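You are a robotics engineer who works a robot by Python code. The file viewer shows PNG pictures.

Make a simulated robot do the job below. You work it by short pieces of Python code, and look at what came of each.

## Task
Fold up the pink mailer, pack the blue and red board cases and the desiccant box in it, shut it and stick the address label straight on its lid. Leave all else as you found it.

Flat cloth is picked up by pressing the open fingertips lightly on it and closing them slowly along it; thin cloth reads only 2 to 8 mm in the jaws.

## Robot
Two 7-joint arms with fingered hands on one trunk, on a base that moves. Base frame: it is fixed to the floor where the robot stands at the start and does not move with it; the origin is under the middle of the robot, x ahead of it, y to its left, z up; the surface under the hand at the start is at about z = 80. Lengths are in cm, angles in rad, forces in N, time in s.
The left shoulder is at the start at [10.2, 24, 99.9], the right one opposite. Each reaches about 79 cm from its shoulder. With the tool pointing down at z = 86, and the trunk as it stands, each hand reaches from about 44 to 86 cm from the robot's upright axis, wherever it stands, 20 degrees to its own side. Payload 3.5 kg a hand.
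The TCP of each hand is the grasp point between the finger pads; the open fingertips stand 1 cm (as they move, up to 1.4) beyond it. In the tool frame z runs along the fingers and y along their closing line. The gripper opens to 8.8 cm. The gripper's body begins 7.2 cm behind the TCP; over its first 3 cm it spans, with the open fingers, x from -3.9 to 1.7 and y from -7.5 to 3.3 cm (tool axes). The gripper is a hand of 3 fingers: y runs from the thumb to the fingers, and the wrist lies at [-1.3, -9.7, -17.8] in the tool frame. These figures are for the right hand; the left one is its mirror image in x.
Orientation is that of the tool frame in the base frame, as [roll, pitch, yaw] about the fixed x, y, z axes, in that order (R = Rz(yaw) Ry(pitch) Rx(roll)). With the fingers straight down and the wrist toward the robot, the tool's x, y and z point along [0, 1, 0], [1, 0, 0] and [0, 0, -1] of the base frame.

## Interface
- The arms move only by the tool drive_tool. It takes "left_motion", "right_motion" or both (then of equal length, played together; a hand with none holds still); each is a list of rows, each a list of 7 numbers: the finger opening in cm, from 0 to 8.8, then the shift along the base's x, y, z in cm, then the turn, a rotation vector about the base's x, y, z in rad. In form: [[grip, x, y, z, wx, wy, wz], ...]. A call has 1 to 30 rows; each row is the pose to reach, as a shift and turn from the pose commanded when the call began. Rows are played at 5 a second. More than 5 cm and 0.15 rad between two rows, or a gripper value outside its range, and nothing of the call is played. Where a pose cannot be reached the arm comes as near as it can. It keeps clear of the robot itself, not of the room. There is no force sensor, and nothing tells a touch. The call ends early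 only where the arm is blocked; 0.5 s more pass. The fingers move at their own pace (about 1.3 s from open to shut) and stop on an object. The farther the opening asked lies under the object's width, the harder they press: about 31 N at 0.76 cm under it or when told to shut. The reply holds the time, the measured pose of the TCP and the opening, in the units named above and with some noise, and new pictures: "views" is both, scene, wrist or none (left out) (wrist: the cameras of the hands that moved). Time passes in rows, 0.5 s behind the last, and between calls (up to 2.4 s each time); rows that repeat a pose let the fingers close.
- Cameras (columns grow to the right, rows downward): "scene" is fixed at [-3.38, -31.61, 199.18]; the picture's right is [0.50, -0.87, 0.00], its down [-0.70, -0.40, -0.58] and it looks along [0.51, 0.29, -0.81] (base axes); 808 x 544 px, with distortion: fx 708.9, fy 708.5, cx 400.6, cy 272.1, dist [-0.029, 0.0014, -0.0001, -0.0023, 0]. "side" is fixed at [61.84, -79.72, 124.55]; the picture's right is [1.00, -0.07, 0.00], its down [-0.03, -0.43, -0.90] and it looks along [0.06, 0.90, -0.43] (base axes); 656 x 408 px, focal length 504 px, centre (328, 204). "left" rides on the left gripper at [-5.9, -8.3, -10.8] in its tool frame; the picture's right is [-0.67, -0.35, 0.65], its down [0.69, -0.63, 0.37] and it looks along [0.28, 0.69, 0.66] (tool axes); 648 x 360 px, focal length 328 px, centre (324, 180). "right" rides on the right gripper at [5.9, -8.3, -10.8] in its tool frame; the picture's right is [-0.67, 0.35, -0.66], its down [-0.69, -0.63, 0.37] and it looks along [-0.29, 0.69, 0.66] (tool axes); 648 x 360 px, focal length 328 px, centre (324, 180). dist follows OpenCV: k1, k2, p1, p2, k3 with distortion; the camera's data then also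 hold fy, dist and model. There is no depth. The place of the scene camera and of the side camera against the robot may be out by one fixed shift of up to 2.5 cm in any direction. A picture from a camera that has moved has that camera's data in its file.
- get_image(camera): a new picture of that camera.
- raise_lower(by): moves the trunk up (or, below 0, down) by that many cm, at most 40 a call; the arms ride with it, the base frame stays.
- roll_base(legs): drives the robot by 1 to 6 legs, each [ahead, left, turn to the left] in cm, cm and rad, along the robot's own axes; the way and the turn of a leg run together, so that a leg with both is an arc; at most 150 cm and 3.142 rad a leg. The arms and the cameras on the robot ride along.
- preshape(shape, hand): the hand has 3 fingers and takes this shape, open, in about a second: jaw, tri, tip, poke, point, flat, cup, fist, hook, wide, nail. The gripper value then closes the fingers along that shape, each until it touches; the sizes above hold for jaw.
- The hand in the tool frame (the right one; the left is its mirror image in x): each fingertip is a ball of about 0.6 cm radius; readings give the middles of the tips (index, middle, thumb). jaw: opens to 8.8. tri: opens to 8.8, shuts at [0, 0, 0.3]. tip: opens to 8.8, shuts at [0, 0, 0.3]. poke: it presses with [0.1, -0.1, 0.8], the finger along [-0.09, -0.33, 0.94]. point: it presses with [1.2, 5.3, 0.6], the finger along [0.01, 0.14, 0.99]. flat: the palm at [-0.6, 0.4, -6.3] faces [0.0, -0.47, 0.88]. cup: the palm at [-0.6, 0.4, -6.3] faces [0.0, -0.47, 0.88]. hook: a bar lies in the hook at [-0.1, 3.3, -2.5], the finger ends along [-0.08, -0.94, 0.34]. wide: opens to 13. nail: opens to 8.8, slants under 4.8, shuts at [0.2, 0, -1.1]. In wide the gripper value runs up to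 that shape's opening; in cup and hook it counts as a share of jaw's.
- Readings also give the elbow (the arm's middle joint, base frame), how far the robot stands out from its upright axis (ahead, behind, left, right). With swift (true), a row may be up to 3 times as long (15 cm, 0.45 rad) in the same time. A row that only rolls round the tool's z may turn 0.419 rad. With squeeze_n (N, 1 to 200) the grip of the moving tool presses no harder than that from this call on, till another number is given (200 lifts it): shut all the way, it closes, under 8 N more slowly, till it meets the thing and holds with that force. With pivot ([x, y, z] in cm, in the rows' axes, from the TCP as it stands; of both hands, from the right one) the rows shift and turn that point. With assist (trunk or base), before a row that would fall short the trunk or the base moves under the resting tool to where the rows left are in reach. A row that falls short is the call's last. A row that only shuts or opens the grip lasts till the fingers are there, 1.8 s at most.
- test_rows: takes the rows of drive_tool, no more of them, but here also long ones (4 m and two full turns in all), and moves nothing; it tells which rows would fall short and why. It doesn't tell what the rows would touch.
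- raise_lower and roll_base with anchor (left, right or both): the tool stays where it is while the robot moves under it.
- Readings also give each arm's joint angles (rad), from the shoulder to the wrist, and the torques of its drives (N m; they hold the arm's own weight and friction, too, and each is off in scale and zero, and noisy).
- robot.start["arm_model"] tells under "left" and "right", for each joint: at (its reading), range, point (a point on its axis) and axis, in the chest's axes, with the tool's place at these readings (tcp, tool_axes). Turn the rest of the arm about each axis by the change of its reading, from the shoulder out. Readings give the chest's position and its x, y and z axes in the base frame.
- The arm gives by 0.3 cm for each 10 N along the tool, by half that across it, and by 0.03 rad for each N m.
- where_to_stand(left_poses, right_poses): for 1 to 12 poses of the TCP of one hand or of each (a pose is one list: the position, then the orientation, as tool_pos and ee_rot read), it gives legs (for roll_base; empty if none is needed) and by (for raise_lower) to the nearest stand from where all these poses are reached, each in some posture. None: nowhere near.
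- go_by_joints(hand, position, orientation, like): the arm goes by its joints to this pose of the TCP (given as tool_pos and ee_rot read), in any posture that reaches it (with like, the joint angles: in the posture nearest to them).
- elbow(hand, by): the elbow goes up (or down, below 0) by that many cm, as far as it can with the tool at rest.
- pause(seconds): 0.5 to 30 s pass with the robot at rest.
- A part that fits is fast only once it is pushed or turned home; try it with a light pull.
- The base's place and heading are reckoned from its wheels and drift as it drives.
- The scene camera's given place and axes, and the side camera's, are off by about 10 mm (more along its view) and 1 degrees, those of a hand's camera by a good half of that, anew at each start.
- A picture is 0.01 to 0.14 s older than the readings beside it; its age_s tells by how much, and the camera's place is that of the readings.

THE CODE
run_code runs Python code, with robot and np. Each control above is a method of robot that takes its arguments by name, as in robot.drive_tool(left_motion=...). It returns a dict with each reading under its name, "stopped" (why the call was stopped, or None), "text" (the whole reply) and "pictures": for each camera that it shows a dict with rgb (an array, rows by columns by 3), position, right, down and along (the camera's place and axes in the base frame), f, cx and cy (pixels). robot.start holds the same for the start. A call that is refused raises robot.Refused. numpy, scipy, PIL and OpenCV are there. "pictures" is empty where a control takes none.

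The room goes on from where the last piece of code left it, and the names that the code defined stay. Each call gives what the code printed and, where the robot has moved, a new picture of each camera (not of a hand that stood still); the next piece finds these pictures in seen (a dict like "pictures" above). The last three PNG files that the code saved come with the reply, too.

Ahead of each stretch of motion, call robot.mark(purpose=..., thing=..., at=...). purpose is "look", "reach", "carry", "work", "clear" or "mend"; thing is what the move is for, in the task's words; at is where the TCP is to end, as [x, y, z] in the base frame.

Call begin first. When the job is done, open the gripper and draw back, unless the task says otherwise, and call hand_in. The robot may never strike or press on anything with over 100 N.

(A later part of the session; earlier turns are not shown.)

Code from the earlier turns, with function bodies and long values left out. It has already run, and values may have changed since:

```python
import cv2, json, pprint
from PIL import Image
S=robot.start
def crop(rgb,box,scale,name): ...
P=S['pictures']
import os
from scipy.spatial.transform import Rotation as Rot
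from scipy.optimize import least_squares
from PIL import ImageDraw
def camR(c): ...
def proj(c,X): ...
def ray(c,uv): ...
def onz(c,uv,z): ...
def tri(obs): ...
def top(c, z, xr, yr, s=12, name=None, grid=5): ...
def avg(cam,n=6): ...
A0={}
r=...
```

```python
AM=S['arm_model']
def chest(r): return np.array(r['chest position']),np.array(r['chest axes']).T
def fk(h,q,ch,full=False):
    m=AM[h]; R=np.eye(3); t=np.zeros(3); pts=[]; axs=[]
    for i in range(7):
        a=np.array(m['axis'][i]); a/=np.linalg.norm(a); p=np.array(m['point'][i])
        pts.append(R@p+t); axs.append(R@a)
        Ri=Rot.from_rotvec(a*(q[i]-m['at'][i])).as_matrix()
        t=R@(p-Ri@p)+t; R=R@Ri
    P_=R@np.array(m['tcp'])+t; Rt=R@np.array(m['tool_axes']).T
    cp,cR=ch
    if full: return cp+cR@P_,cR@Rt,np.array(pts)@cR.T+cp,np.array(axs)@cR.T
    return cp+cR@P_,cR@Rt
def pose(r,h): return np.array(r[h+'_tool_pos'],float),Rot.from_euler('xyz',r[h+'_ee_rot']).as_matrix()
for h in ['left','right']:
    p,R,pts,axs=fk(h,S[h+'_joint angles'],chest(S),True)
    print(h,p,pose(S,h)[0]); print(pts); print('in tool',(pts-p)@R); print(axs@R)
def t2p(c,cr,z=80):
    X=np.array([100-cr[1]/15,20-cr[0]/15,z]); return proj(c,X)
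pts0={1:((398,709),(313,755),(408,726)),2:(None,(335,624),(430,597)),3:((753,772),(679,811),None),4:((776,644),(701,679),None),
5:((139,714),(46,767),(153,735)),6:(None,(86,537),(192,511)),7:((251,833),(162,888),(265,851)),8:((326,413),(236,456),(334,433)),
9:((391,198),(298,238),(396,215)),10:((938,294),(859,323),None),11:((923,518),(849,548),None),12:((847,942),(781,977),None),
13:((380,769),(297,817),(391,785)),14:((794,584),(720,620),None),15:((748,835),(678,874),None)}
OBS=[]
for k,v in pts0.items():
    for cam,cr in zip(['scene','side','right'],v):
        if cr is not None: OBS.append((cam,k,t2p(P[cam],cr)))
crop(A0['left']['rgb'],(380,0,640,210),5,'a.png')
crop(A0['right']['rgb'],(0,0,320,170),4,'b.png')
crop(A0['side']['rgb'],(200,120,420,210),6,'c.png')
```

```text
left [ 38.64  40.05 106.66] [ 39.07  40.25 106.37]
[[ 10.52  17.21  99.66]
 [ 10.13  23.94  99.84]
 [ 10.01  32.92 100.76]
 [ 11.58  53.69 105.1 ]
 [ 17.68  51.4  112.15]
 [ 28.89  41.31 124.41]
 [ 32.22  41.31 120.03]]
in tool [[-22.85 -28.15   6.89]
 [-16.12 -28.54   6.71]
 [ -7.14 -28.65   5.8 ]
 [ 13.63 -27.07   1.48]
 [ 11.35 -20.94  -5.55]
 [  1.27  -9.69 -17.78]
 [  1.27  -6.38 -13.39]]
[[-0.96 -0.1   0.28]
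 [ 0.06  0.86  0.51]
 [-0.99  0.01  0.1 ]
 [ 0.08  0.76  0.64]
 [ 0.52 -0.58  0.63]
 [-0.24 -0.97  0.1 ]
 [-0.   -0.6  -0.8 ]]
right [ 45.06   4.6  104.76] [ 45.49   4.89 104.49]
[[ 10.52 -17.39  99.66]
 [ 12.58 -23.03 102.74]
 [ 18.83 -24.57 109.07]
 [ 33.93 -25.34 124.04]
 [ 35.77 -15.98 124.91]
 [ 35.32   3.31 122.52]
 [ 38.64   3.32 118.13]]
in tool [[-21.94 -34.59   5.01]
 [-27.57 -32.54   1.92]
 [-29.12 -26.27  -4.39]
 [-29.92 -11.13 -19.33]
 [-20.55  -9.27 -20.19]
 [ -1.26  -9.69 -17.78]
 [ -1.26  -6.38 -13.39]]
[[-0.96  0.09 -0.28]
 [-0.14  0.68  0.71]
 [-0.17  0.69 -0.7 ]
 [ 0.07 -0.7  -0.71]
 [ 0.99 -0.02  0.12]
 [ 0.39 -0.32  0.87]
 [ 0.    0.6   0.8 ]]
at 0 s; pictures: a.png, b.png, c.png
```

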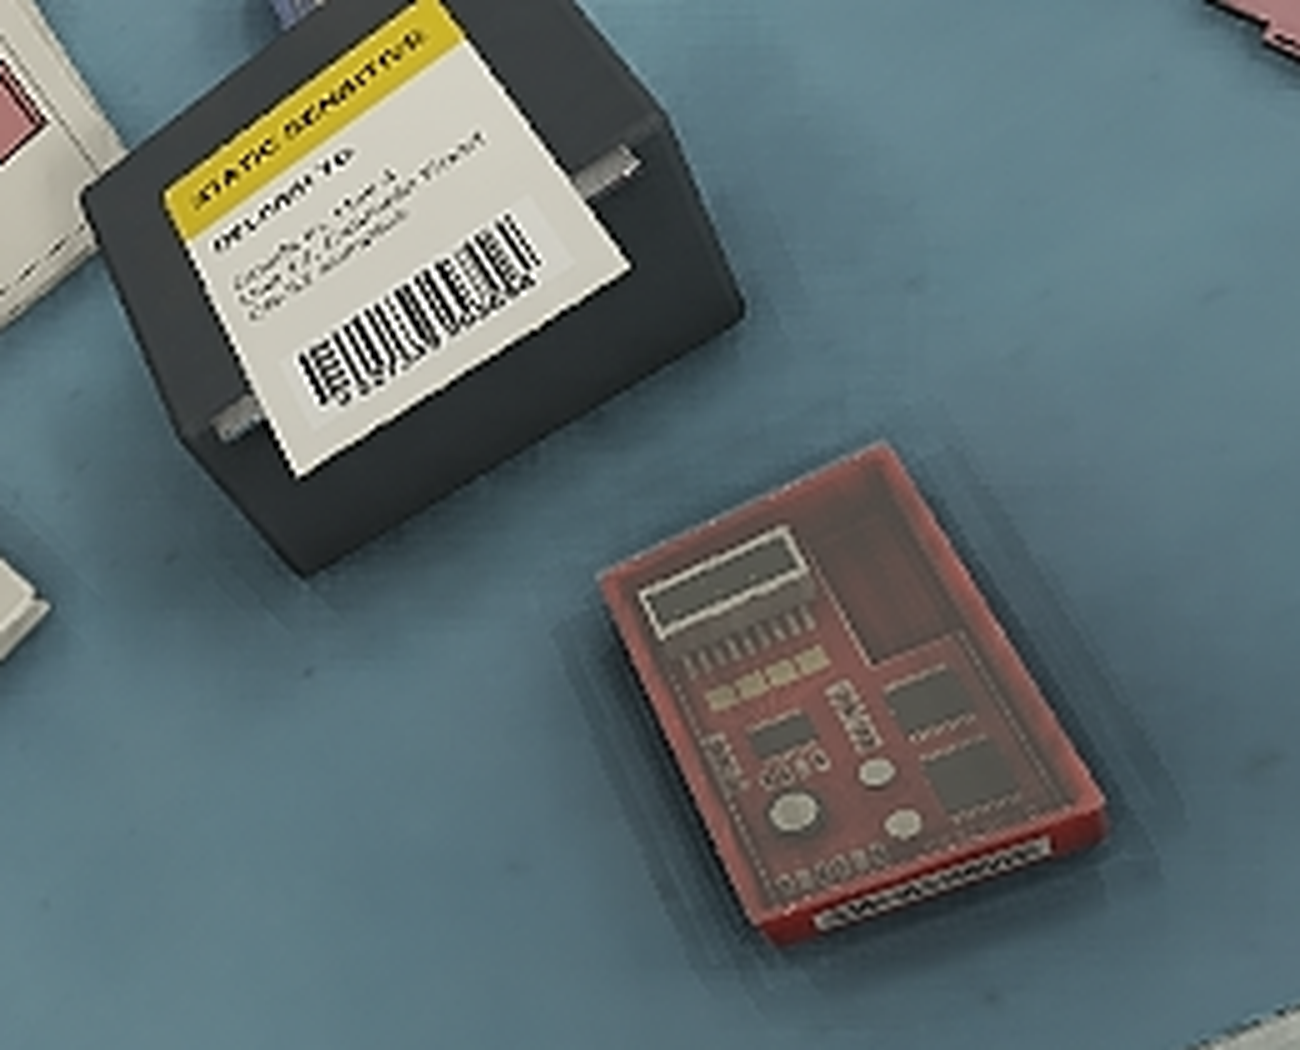

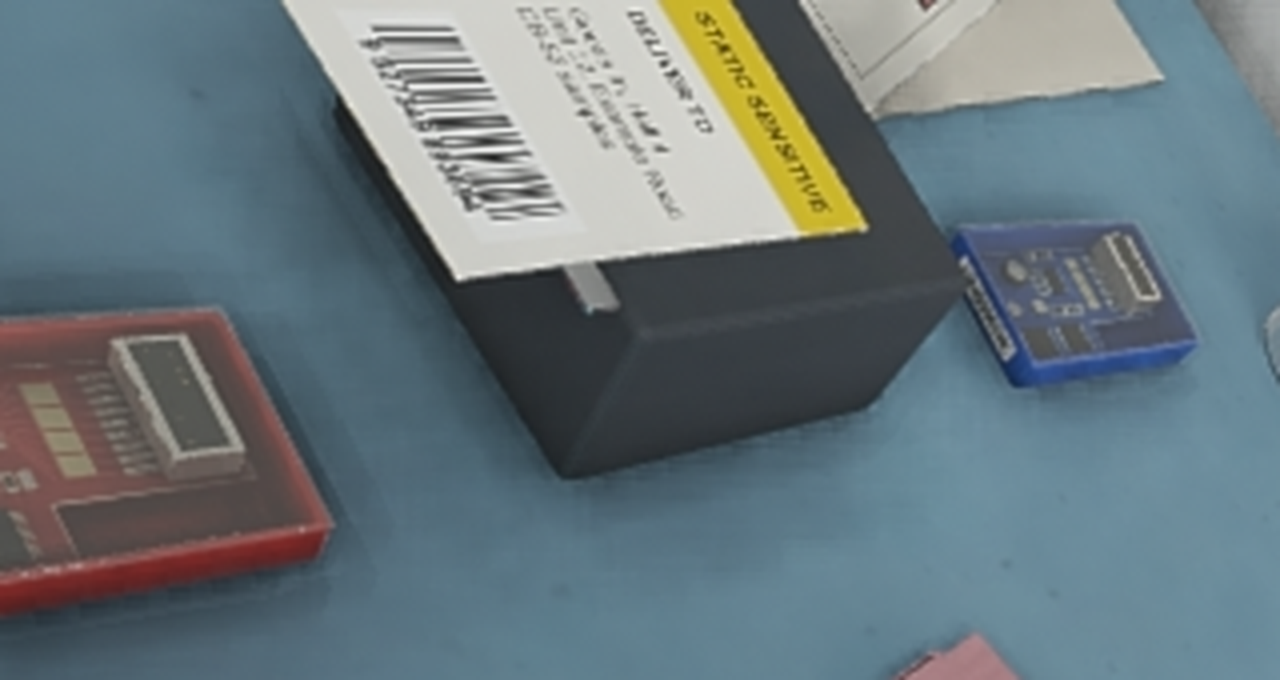

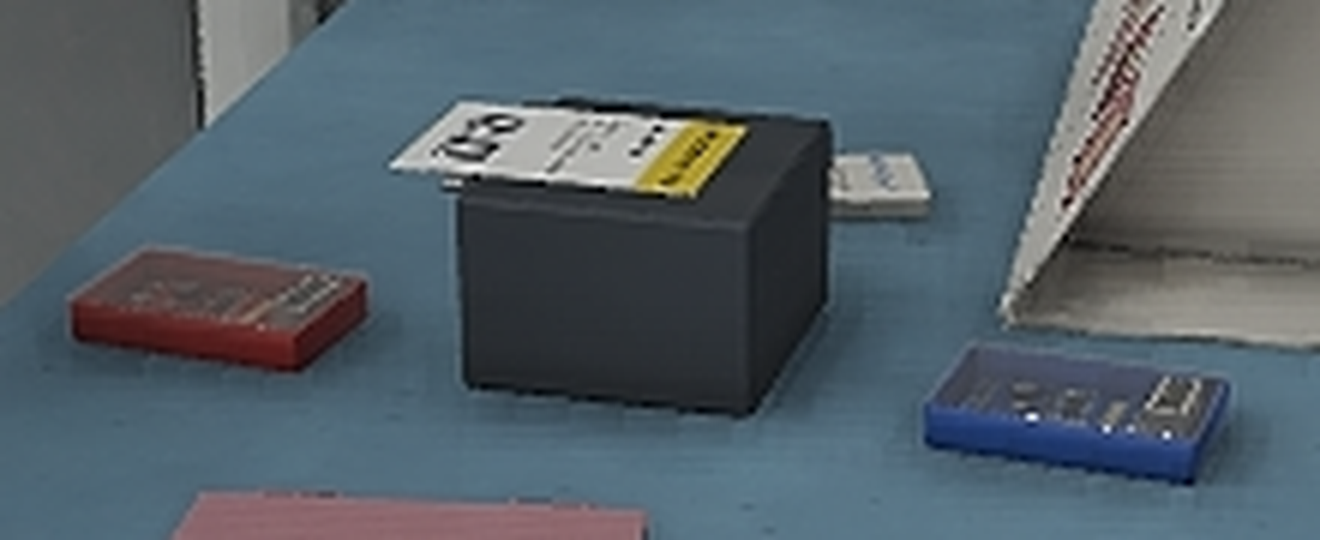

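```python
def cp(o,s,uv): return np.array([o[0]+uv[0]/s,o[1]+uv[1]/s])
def add(cam,o,s,d):
    for k,uv in d.items(): OBS.append((cam,k,cp(o,s,uv)))
add('left',(380,0),5,dict(LA=(298,477),LB=(631,264),LD=(166,192),RA=(755,922),RB=(1104,800),RC=(884,442),RD=(597,577),DB=(746,312)))
add('right',(0,0),4,dict(LB=(458,280),LC=(868,230),RC=(332,524),RD=(217,308),BA=(955,226),BB=(1022,360),BC=(1197,340),BD=(1133,222),DB=(565,478),DC=(872,405)))
add('side',(200,120),6,dict(LA=(457,102),LB=(389,167),LC=(695,196),LD=(749,125),RA=(143,248),RB=(70,298),RC=(298,334),RD=(367,275),BA=(968,344),BB=(924,404),BC=(1197,445),BD=(1230,378),DB=(466,388),DC=(750,414),SC=(930,198),SD=(914,153)))
add('scene',(240,150),4.5,dict(LA=(248,428),LC=(563,398),LD=(457,296),RA=(83,698),RB=(155,790),BA=(687,335),BB=(760,412),BC=(922,318),BD=(848,243),SD=(298,150),SC=(392,190),SB=(287,308),SA=(191,268)))
add('left',(130,0),4,dict(SD=(848,468),SC=(930,380),SB=(1030,478),SA=(935,565)))
def tips(r,h):
    p,R=pose(r,h); return p+np.array(r[h+'_fingertips'])@R.T
TL=tips(S,'left');TR=tips(S,'right')
KN=[('side',TL[2],(160.4,88.8)),('side',TL[0],(220.6,89.8)),('scene',TL[2],(135.4,252.2)),('scene',TL[0],(180,212.5)),('scene',TR[2],(341.6,324)),
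('right',TR[0],(351.2,173)),('right',TR[1],(367.5,190.2))]
for c,X,uv in KN: print(c,proj(A0[c],X),uv)
print(proj(A0['left'],TL),proj(A0['right'],TR))
def adj(c,x,local=False):
    d=dict(c); R=camR(c)
    Rn=Rot.from_rotvec(x[3:6]).as_matrix()@R   # in camera axes
    d['right'],d['down'],d['along']=Rn; d['position']=np.asarray(c['position'])+x[:3]@R
    return d
cams=['scene','side','left','right']
keys=sorted({o[1] for o in OBS},key=str)
X0=np.array([tri([(A0[c],uv) for c,k,uv in OBS if k==kk])[0] for kk in keys])
def res(x):
    C={c:adj(A0[c],x[6*i:6*i+6]) for i,c in enumerate(cams)}
    X=x[25:].reshape(-1,3); zt=x[24]; out=[]
    for c,k,uv in OBS: out+=list((proj(C[c],X[keys.index(k)])-uv)/0.5)
    for c,Xk,uv in KN: out+=list((proj(C[c],Xk)-uv)/(1.0 if c in('scene','side') else 3))
    for i,c in enumerate(cams):
        sp,sr=(2.0,0.017) if i<2 else (0.5,0.01)
        out+=list(x[6*i:6*i+3]/sp)+list(x[6*i+3:6*i+6]/sr)
    for i,k in enumerate(keys):
        if isinstance(k,int): out.append((X[i,2]-zt-0.2)/0.05)
        elif k[0]=='D': out.append((X[i,2]-zt)/0.2)
    out.append((zt-80)/1.0)
    return np.array(out)
sol=least_squares(res,np.r_[np.zeros(24),80,X0.ravel()],loss='soft_l1')
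x=sol.x; print(x[:24].reshape(4,6)*[1,1,1,57.3,57.3,57.3],x[24],np.sqrt(np.mean(sol.fun**2)))
XP={k:v for k,v in zip(keys,x[25:].reshape(-1,3))}
for k in keys: print(k,XP[k])
CAL={c:x[6*i:6*i+6].copy() for i,c in enumerate(cams)}
cov=np.linalg.inv(sol.jac.T@sol.jac); print('sd zt',np.sqrt(cov[24,24]),np.sqrt(np.diag(cov)[25:31]))
```

```text
side [169.15  55.59] (160.4, 88.8)
side [212.99  55.86] (220.6, 89.8)
scene [132.65 263.86] (135.4, 252.2)
scene [174.79 224.65] (180, 212.5)
scene [337.53 333.72] (341.6, 324)
right [342.16 168.07] (351.2, 173)
right [356.73 184.3 ] (367.5, 190.2)
[[307.48 172.67]
 [292.5  190.42]
 [387.62 358.28]] [[342.16 168.07]
 [356.73 184.3 ]
 [263.63 349.82]]
[[ 0.51  1.47  2.34 -0.03  0.84  0.68]
 [-0.29  0.99 -0.87  0.51 -0.64  0.01]
 [-0.01 -0.18 -0.21 -0.28  0.5  -0.03]
 [-0.31 -0.38 -0.66  0.23  0.44 -0.07]] 80.63255909069733 4.042725456944467
1 [50.75 -6.09 80.83]
10 [ 78.07 -40.57  80.82]
11 [ 63.62 -39.85  80.82]
12 [ 36.24 -35.4   80.82]
13 [46.88 -5.   80.82]
14 [ 59.13 -31.63  80.83]
15 [ 42.94 -28.92  80.83]
2 [59.12 -7.47 80.84]
3 [ 46.98 -29.12  80.86]
4 [ 55.34 -30.48  80.84]
5 [50.19 10.62 80.83]
6 [64.78  8.06 80.83]
7 [42.57  3.26 80.84]
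8 [69.82 -1.19 80.82]
9 [83.74 -5.14 80.84]
BA [76.9  18.56 82.05]
BB [74.66 13.54 81.92]
BC [83.36  9.54 82.  ]
BD [85.58 14.76 82.07]
DB [58.9  19.3  80.67]
DC [68.84 15.76 80.78]
LA [58.69 29.44 87.91]
LB [56.34 22.3  87.87]
LC [67.06 18.6  87.88]
LD [69.46 25.75 87.98]
RA [46.49 30.07 82.24]
RB [44.26 24.7  82.24]
RC [52.85 21.01 82.15]
RD [55.16 26.35 82.16]
SA [68.29 40.51 82.36]
SB [69.16 35.75 81.21]
SC [77.83 35.85 81.31]
SD [77.68 41.06 81.46]
sd zt 0.4449759048990128 [0.31 0.27 0.45 0.6  0.58 0.45]
at 0 s; pictures: none, as the robot has not moved
```

```python
def mark(c,Xs,box,scale,name,rad=0.6,col=(255,255,0)):
    x0,y0,x1,y1=box
    im=Image.fromarray(np.asarray(c['rgb'])[y0:y1,x0:x1].astype(np.uint8)).resize((int((x1-x0)*scale),int((y1-y0)*scale)),Image.LANCZOS)
    d=ImageDraw.Draw(im)
    for X in Xs:
        uv=(proj(c,X)-[x0,y0])*scale; r=rad*c['f']/((X-c['position'])@c['along'])*scale
        d.ellipse([uv[0]-r,uv[1]-r,uv[0]+r,uv[1]+r],outline=col)
    if name: im.save(name)
    return im
def gam(c,g=0.6):
    d=dict(c); d['rgb']=(255*(np.asarray(c['rgb'])/255.)**g).astype(np.uint8); return d
mark(gam(A0['right']),TR,(240,120,480,360),5,'a.png')
mark(gam(A0['left']),TL,(200,120,440,360),5,'b.png')
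mark(gam(A0['side']),list(TL)+list(TR),(100,0,260,110),8,'c.png')
```

```text
at 0 s; pictures: a.png, b.png, c.png
```

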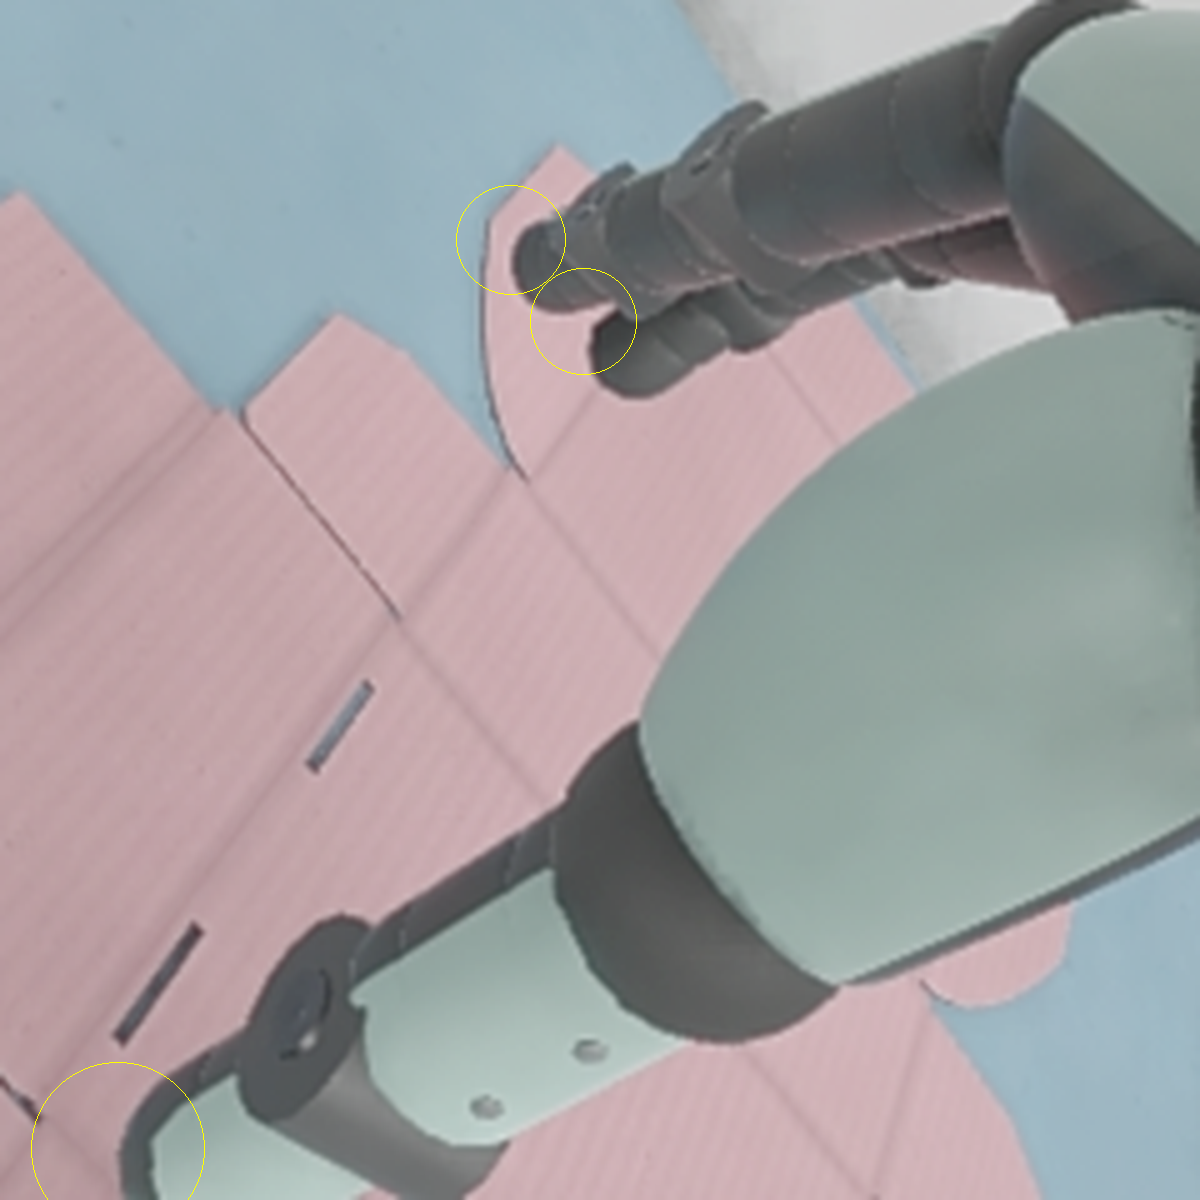

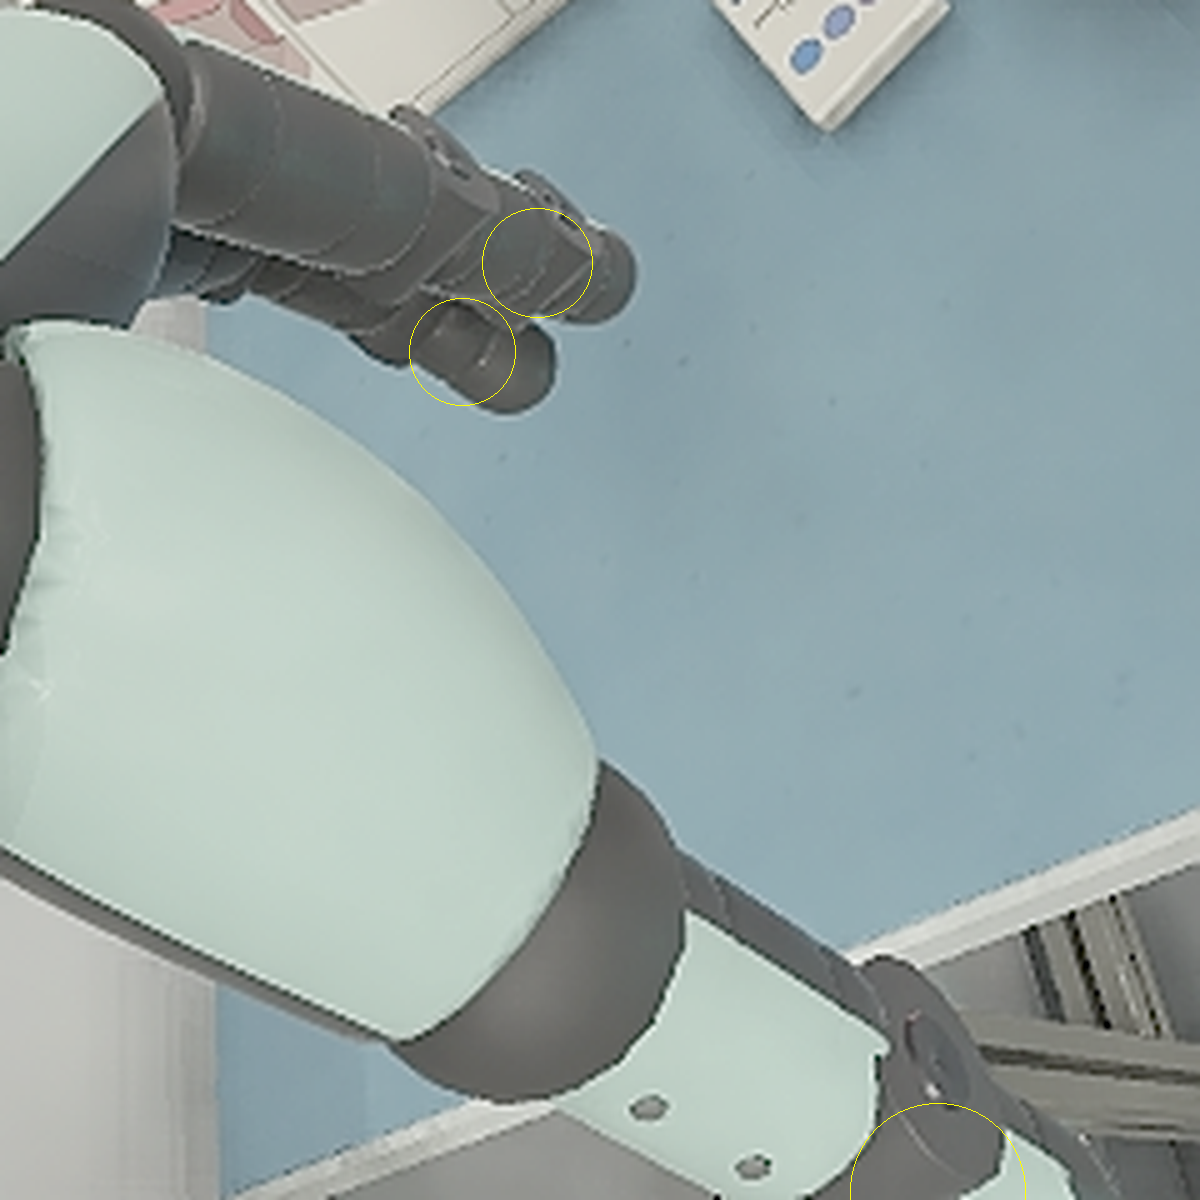

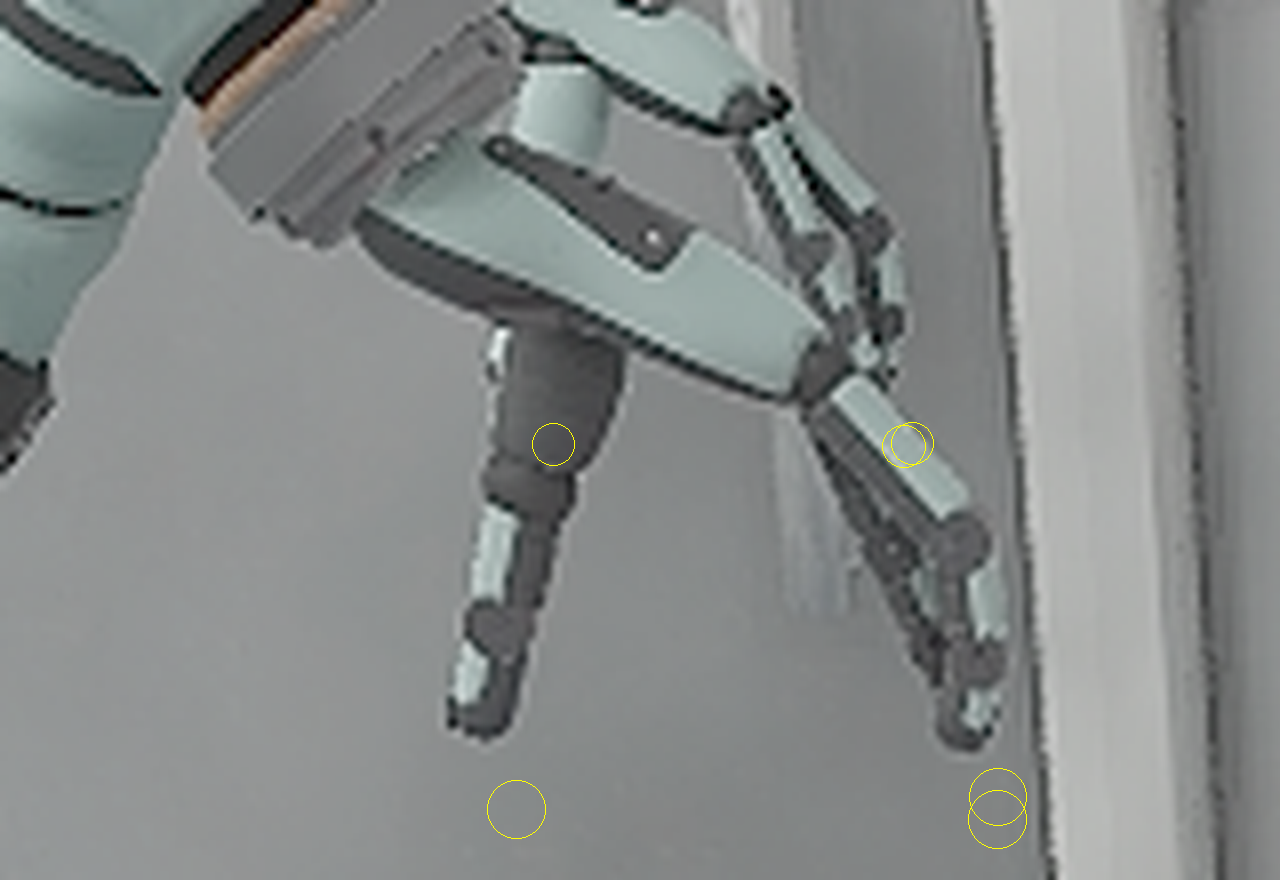

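```python
KN=[('side',TR[2],(160.4,88.8)),('side',TR[1],(220.6,90.2)),('side',TL[0],(208.5,44.3)),('scene',TL[2],(135.4,252.2)),('scene',TL[0],(180,212.5)),('scene',TR[2],(341.6,324)),
('right',TR[0],(352,173.2)),('right',TR[1],(368,189.6)),('right',TR[2],(281.6,352)),('left',TL[0],(317.2,175)),('left',TL[1],(301,192.8))]
OBS=[o for o in OBS if not (o[0]=='left' and o[1] in('SA','SB','SC','SD'))]
add('left',(130,0),4,dict(SD=(848,468),SC=(930,380),SB=(1030,478),SA=(935,565)))
def res(x):
    C={c:adj(A0[c],x[6*i:6*i+6]) for i,c in enumerate(cams)}
    X=x[25:].reshape(-1,3); zt=x[24]; out=[]
    for c,k,uv in OBS: out+=list((proj(C[c],X[keys.index(k)])-uv)/0.5)
    for c,Xk,uv in KN: out+=list((proj(C[c],Xk)-uv)/(0.8 if c in('scene','side') else 1.5))
    for i,c in enumerate(cams):
        sp,sr=(2.0,0.017) if i<2 else (0.5,0.01)
        out+=list(x[6*i:6*i+3]/sp)+list(x[6*i+3:6*i+6]/sr)
    for i,k in enumerate(keys):
        if isinstance(k,int): out.append((X[i,2]-zt-0.2)/0.05)
        elif k[0]=='D': out.append((X[i,2]-zt)/0.2)
    out.append((zt-80)/1.0)
    return np.array(out)
sol=least_squares(res,np.r_[np.zeros(24),80,X0.ravel()],loss='soft_l1')
x=sol.x; print(x[:24].reshape(4,6)*[1,1,1,57.3,57.3,57.3],x[24],np.sqrt(np.mean(sol.fun**2)))
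XP={k:v for k,v in zip(keys,x[25:].reshape(-1,3))}
for k in keys: print(k,XP[k])
CAL={c:x[6*i:6*i+6].copy() for i,c in enumerate(cams)}
cov=np.linalg.inv(sol.jac.T@sol.jac); print('sd zt',np.sqrt(cov[24,24]),np.sqrt(np.diag(cov)[25:31]))
C0={c:adj(A0[c],CAL[c]) for c in cams}
for c,k,uv in OBS:
    e=proj(C0[c],XP[k])-uv
    if np.linalg.norm(e)>1.2: print(c,k,e)
for c,Xk,uv in KN: print(c,proj(C0[c],Xk)-uv)
```

```text
[[ 0.94  1.71  2.09 -0.11  1.    0.61]
 [-0.29  1.36 -1.11  0.54 -0.81  0.13]
 [-0.4  -0.1  -0.03 -0.07  0.24 -0.36]
 [-0.42 -0.34 -0.41  0.16  0.61 -0.13]] 80.10193037315969 0.46156559688476484
1 [50.94 -6.1  80.3 ]
10 [ 78.36 -40.72  80.3 ]
11 [ 63.82 -40.01  80.3 ]
12 [ 36.33 -35.57  80.29]
13 [47.04 -5.   80.29]
14 [ 59.31 -31.76  80.3 ]
15 [ 43.06 -29.06  80.3 ]
2 [59.35 -7.47 80.31]
3 [ 47.12 -29.24  80.33]
4 [ 55.51 -30.6   80.31]
5 [50.38 10.72 80.29]
6 [65.06  8.15 80.3 ]
7 [42.7   3.3  80.31]
8 [70.12 -1.14 80.29]
9 [84.12 -5.09 80.31]
BA [77.28 18.75 81.52]
BB [75.01 13.69 81.4 ]
BC [83.75  9.67 81.49]
BD [86.   14.92 81.55]
DB [59.16 19.49 80.1 ]
DC [69.17 15.92 80.24]
LA [59.01 29.73 87.41]
LB [56.62 22.51 87.36]
LC [67.37 18.76 87.41]
LD [69.8  25.99 87.49]
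RA [46.71 30.4  81.6 ]
RB [44.43 24.95 81.61]
RC [53.08 21.22 81.56]
RD [55.43 26.63 81.58]
SA [68.67 40.92 81.81]
SB [69.53 36.11 80.65]
SC [78.24 36.19 80.74]
SD [78.11 41.45 80.89]
sd zt 0.1568321052863287 [0.12 0.18 0.16 0.29 0.37 0.16]
scene BB [-1.45 -0.14]
side [ 0.04 -0.19]
side [-0.18 -0.07]
side [-0.62  1.07]
scene [ 0.75 -0.65]
scene [-0.58  0.26]
scene [0.4  0.19]
right [0.72 0.28]
right [-1.18 -0.45]
right [-0.15  0.12]
left [-1.13 -0.08]
left [ 0.03 -0.11]
at 0 s; pictures: none, as the robot has not moved
```

```python
ZT=80.1
def Rz(a): return Rot.from_euler('z',a).as_matrix()
class Fr:
    def __init__(s,o,yaw): s.o=np.array(o,float); s.yaw=yaw; s.R=Rz(yaw)
    def w(s,p): return np.asarray(p,float)@s.R.T+s.o
    def l(s,p): return (np.asarray(p,float)-s.o)@s.R
B=Fr([53.23,-18.35,ZT],np.radians(-9.35))
def topf(c,F,z,xr,yr,s=15,name=None,grid=2):
    xs=np.arange(xr[1],xr[0],-1/s)-0.5/s; ys=np.arange(yr[1],yr[0],-1/s)-0.5/s
    X,Y=np.meshgrid(xs,ys,indexing='ij'); Pn=F.w(np.stack([X,Y,np.full_like(X,z)],-1))
    uv=proj(c,Pn).astype(np.float32)
    dep=(Pn-np.asarray(c['position']))@np.asarray(c['along']); uv[dep<1]=-100
    im=cv2.remap(np.asarray(c['rgb']).astype(np.uint8),uv[...,0]-0.5,uv[...,1]-0.5,cv2.INTER_CUBIC)
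    I=Image.fromarray(im); d=ImageDraw.Draw(I,'RGBA')
    if grid:
        for x in range(int(np.ceil(xr[0]/grid))*grid,int(xr[1])+1,grid):
            d.line([(0,(xr[1]-x)*s),(I.width,(xr[1]-x)*s)],fill=(255,255,0,45)); d.text((2,(xr[1]-x)*s),str(x),fill=(255,255,0))
        for y in range(int(np.ceil(yr[0]/grid))*grid,int(yr[1])+1,grid):
            d.line([((yr[1]-y)*s,0),((yr[1]-y)*s,I.height)],fill=(255,255,0,45)); d.text(((yr[1]-y)*s+2,2),str(y),fill=(255,255,0))
    if name: I.save(name)
    return I
topf(C0['scene'],B,0.2,(-28,44),(-32,32),20,'a.png',4)
topf(C0['side'],B,0.2,(-28,44),(-32,32),20,'b.png',4)
topf(C0['right'],B,0.2,(-12,20),(4,32),40,'c.png',2)
```

```text
at 0 s; pictures: a.png, b.png, c.png
```

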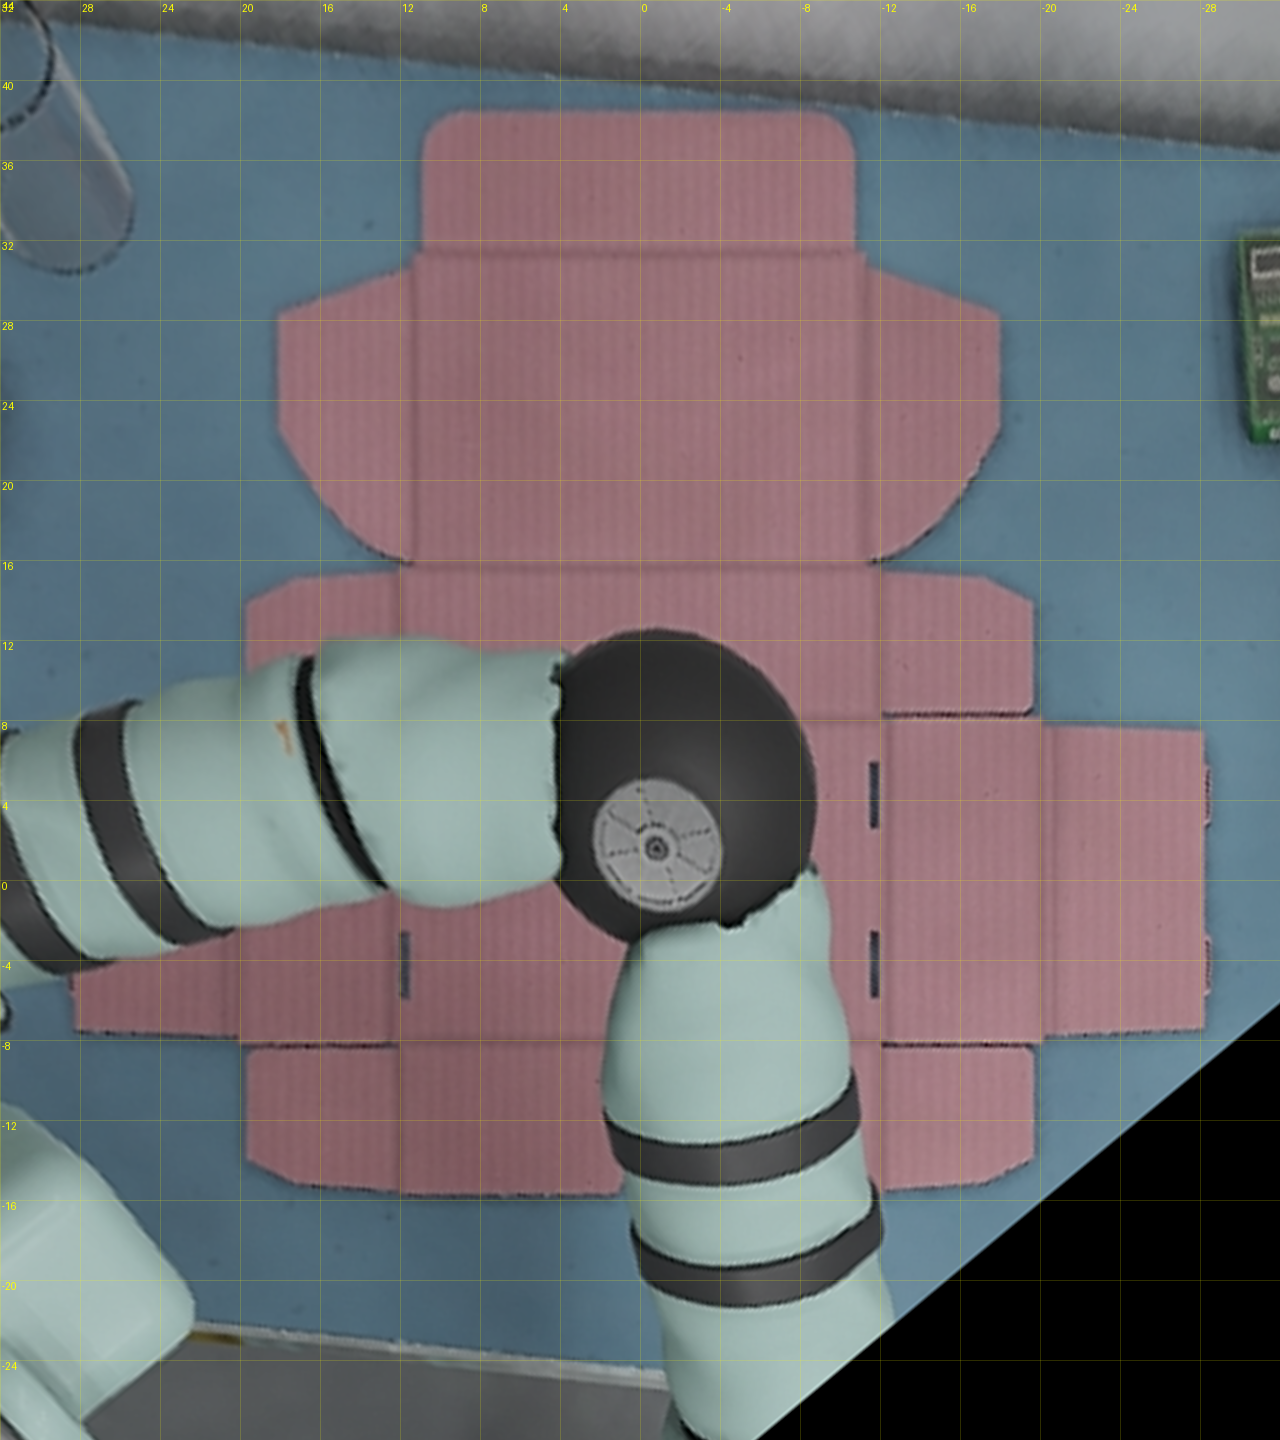

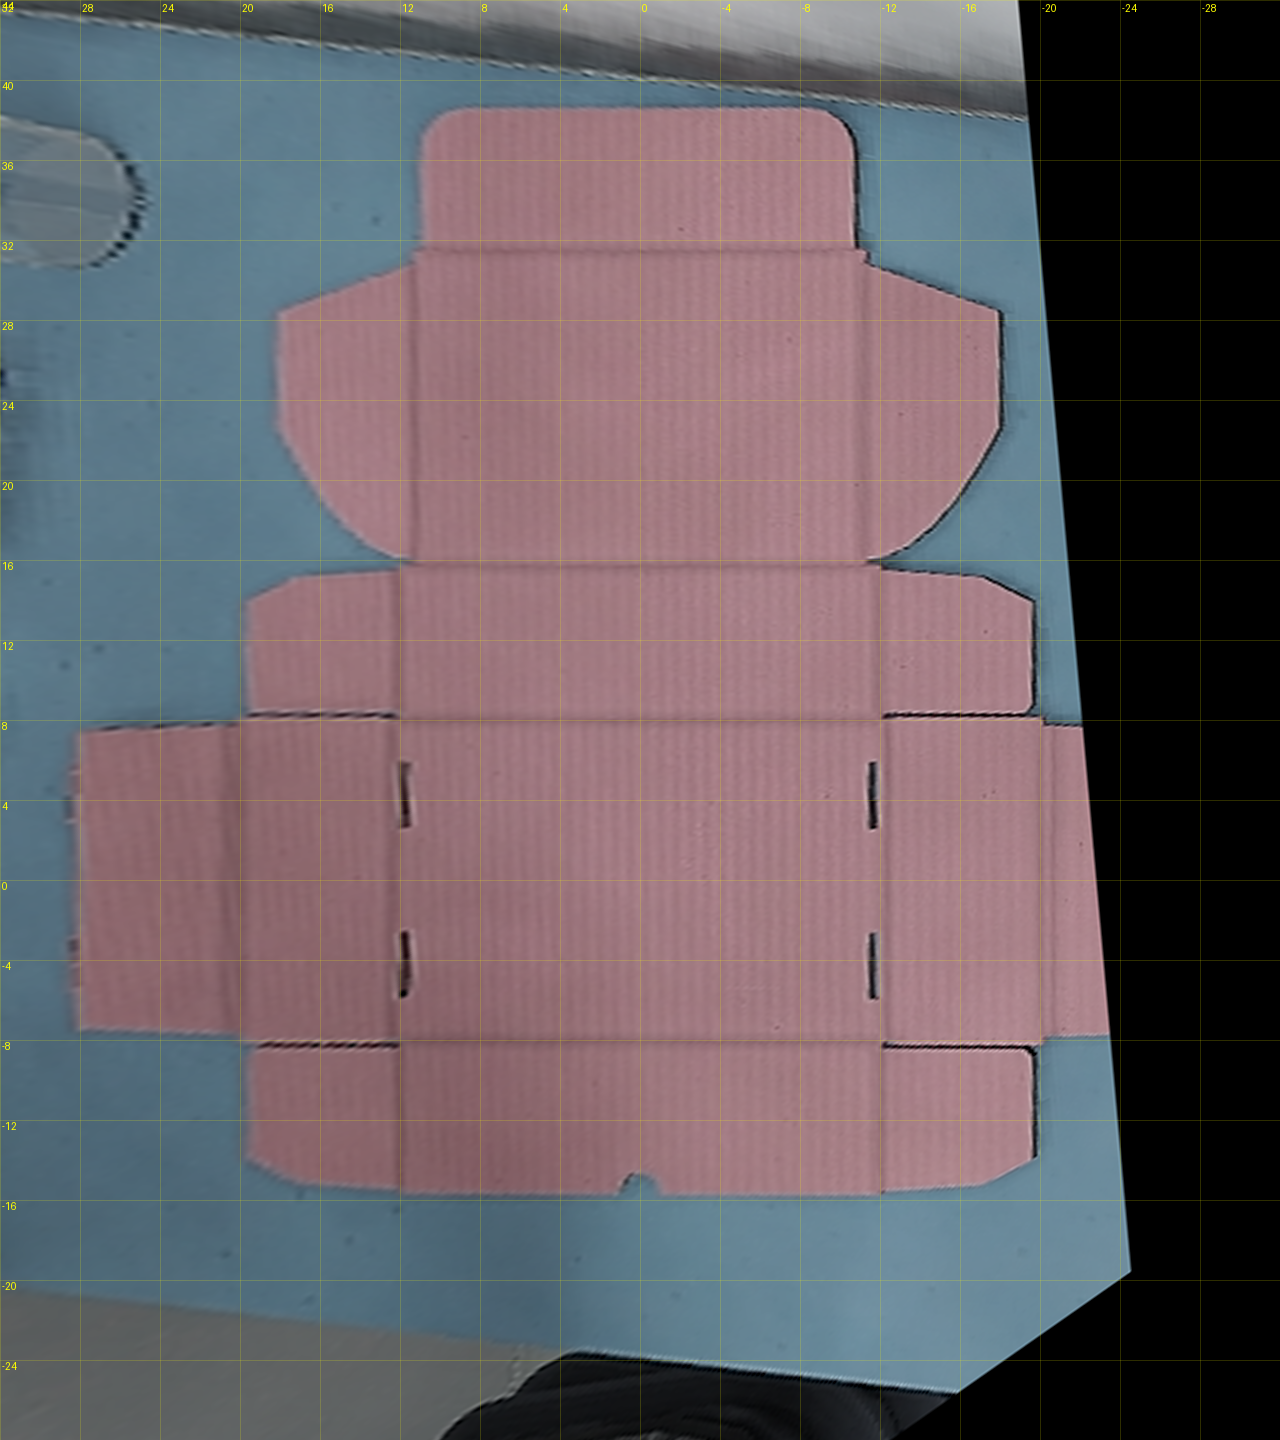

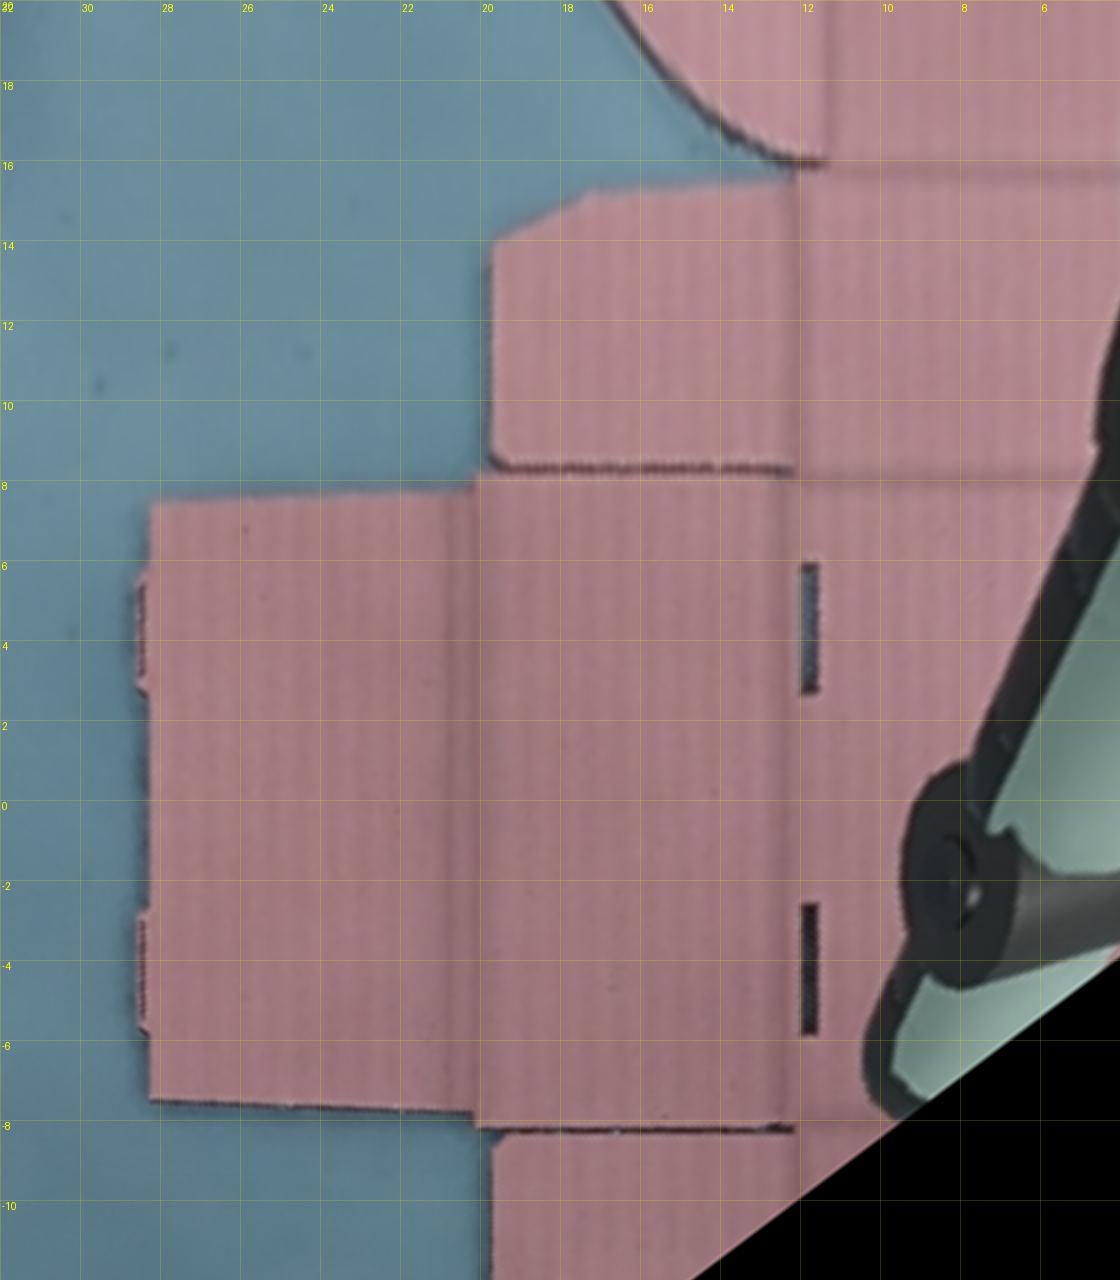

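```python
def planeview(c,o,ex,ey,xr,yr,s=30,name=None,grid=2,g=0.7):
    # picture right=ex, up=ey
    xs=np.arange(xr[0],xr[1],1/s)+0.5/s; ys=np.arange(yr[1],yr[0],-1/s)-0.5/s
    X,Y=np.meshgrid(xs,ys); Pn=np.asarray(o)+X[...,None]*np.asarray(ex)+Y[...,None]*np.asarray(ey)
    uv=proj(c,Pn).astype(np.float32)
    dep=(Pn-np.asarray(c['position']))@np.asarray(c['along']); uv[dep<1]=-100
    im=cv2.remap(gam(c,g)['rgb'],uv[...,0]-0.5,uv[...,1]-0.5,cv2.INTER_CUBIC)
    I=Image.fromarray(im); d=ImageDraw.Draw(I,'RGBA')
    if grid:
        for x in range(int(np.ceil(xr[0]/grid))*grid,int(xr[1])+1,grid):
            d.line([((x-xr[0])*s,0),((x-xr[0])*s,I.height)],fill=(255,255,0,60)); d.text(((x-xr[0])*s+2,2),str(x),fill=(255,255,0))
        for y in range(int(np.ceil(yr[0]/grid))*grid,int(yr[1])+1,grid):
            d.line([(0,(yr[1]-y)*s),(I.width,(yr[1]-y)*s)],fill=(255,255,0,60)); d.text((2,(yr[1]-y)*s),str(y),fill=(255,255,0))
    if name: I.save(name)
    return I
p,R=pose(S,'right')
planeview(C0['side'],p-R[:,0]*1.0,R[:,1],-R[:,2],(-20,10),(-3,18),40,'a.png')
planeview(C0['side'],[0,-8,0],[1,0,0],[0,0,1],(0,60),(50,125),14,'b.png',5)
topf(C0['scene'],Fr([0,0,0],0),80.1,(20,125),(-80,80),9,'c.png',10)
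```

```text
at 0 s; pictures: a.png, b.png, c.png
```

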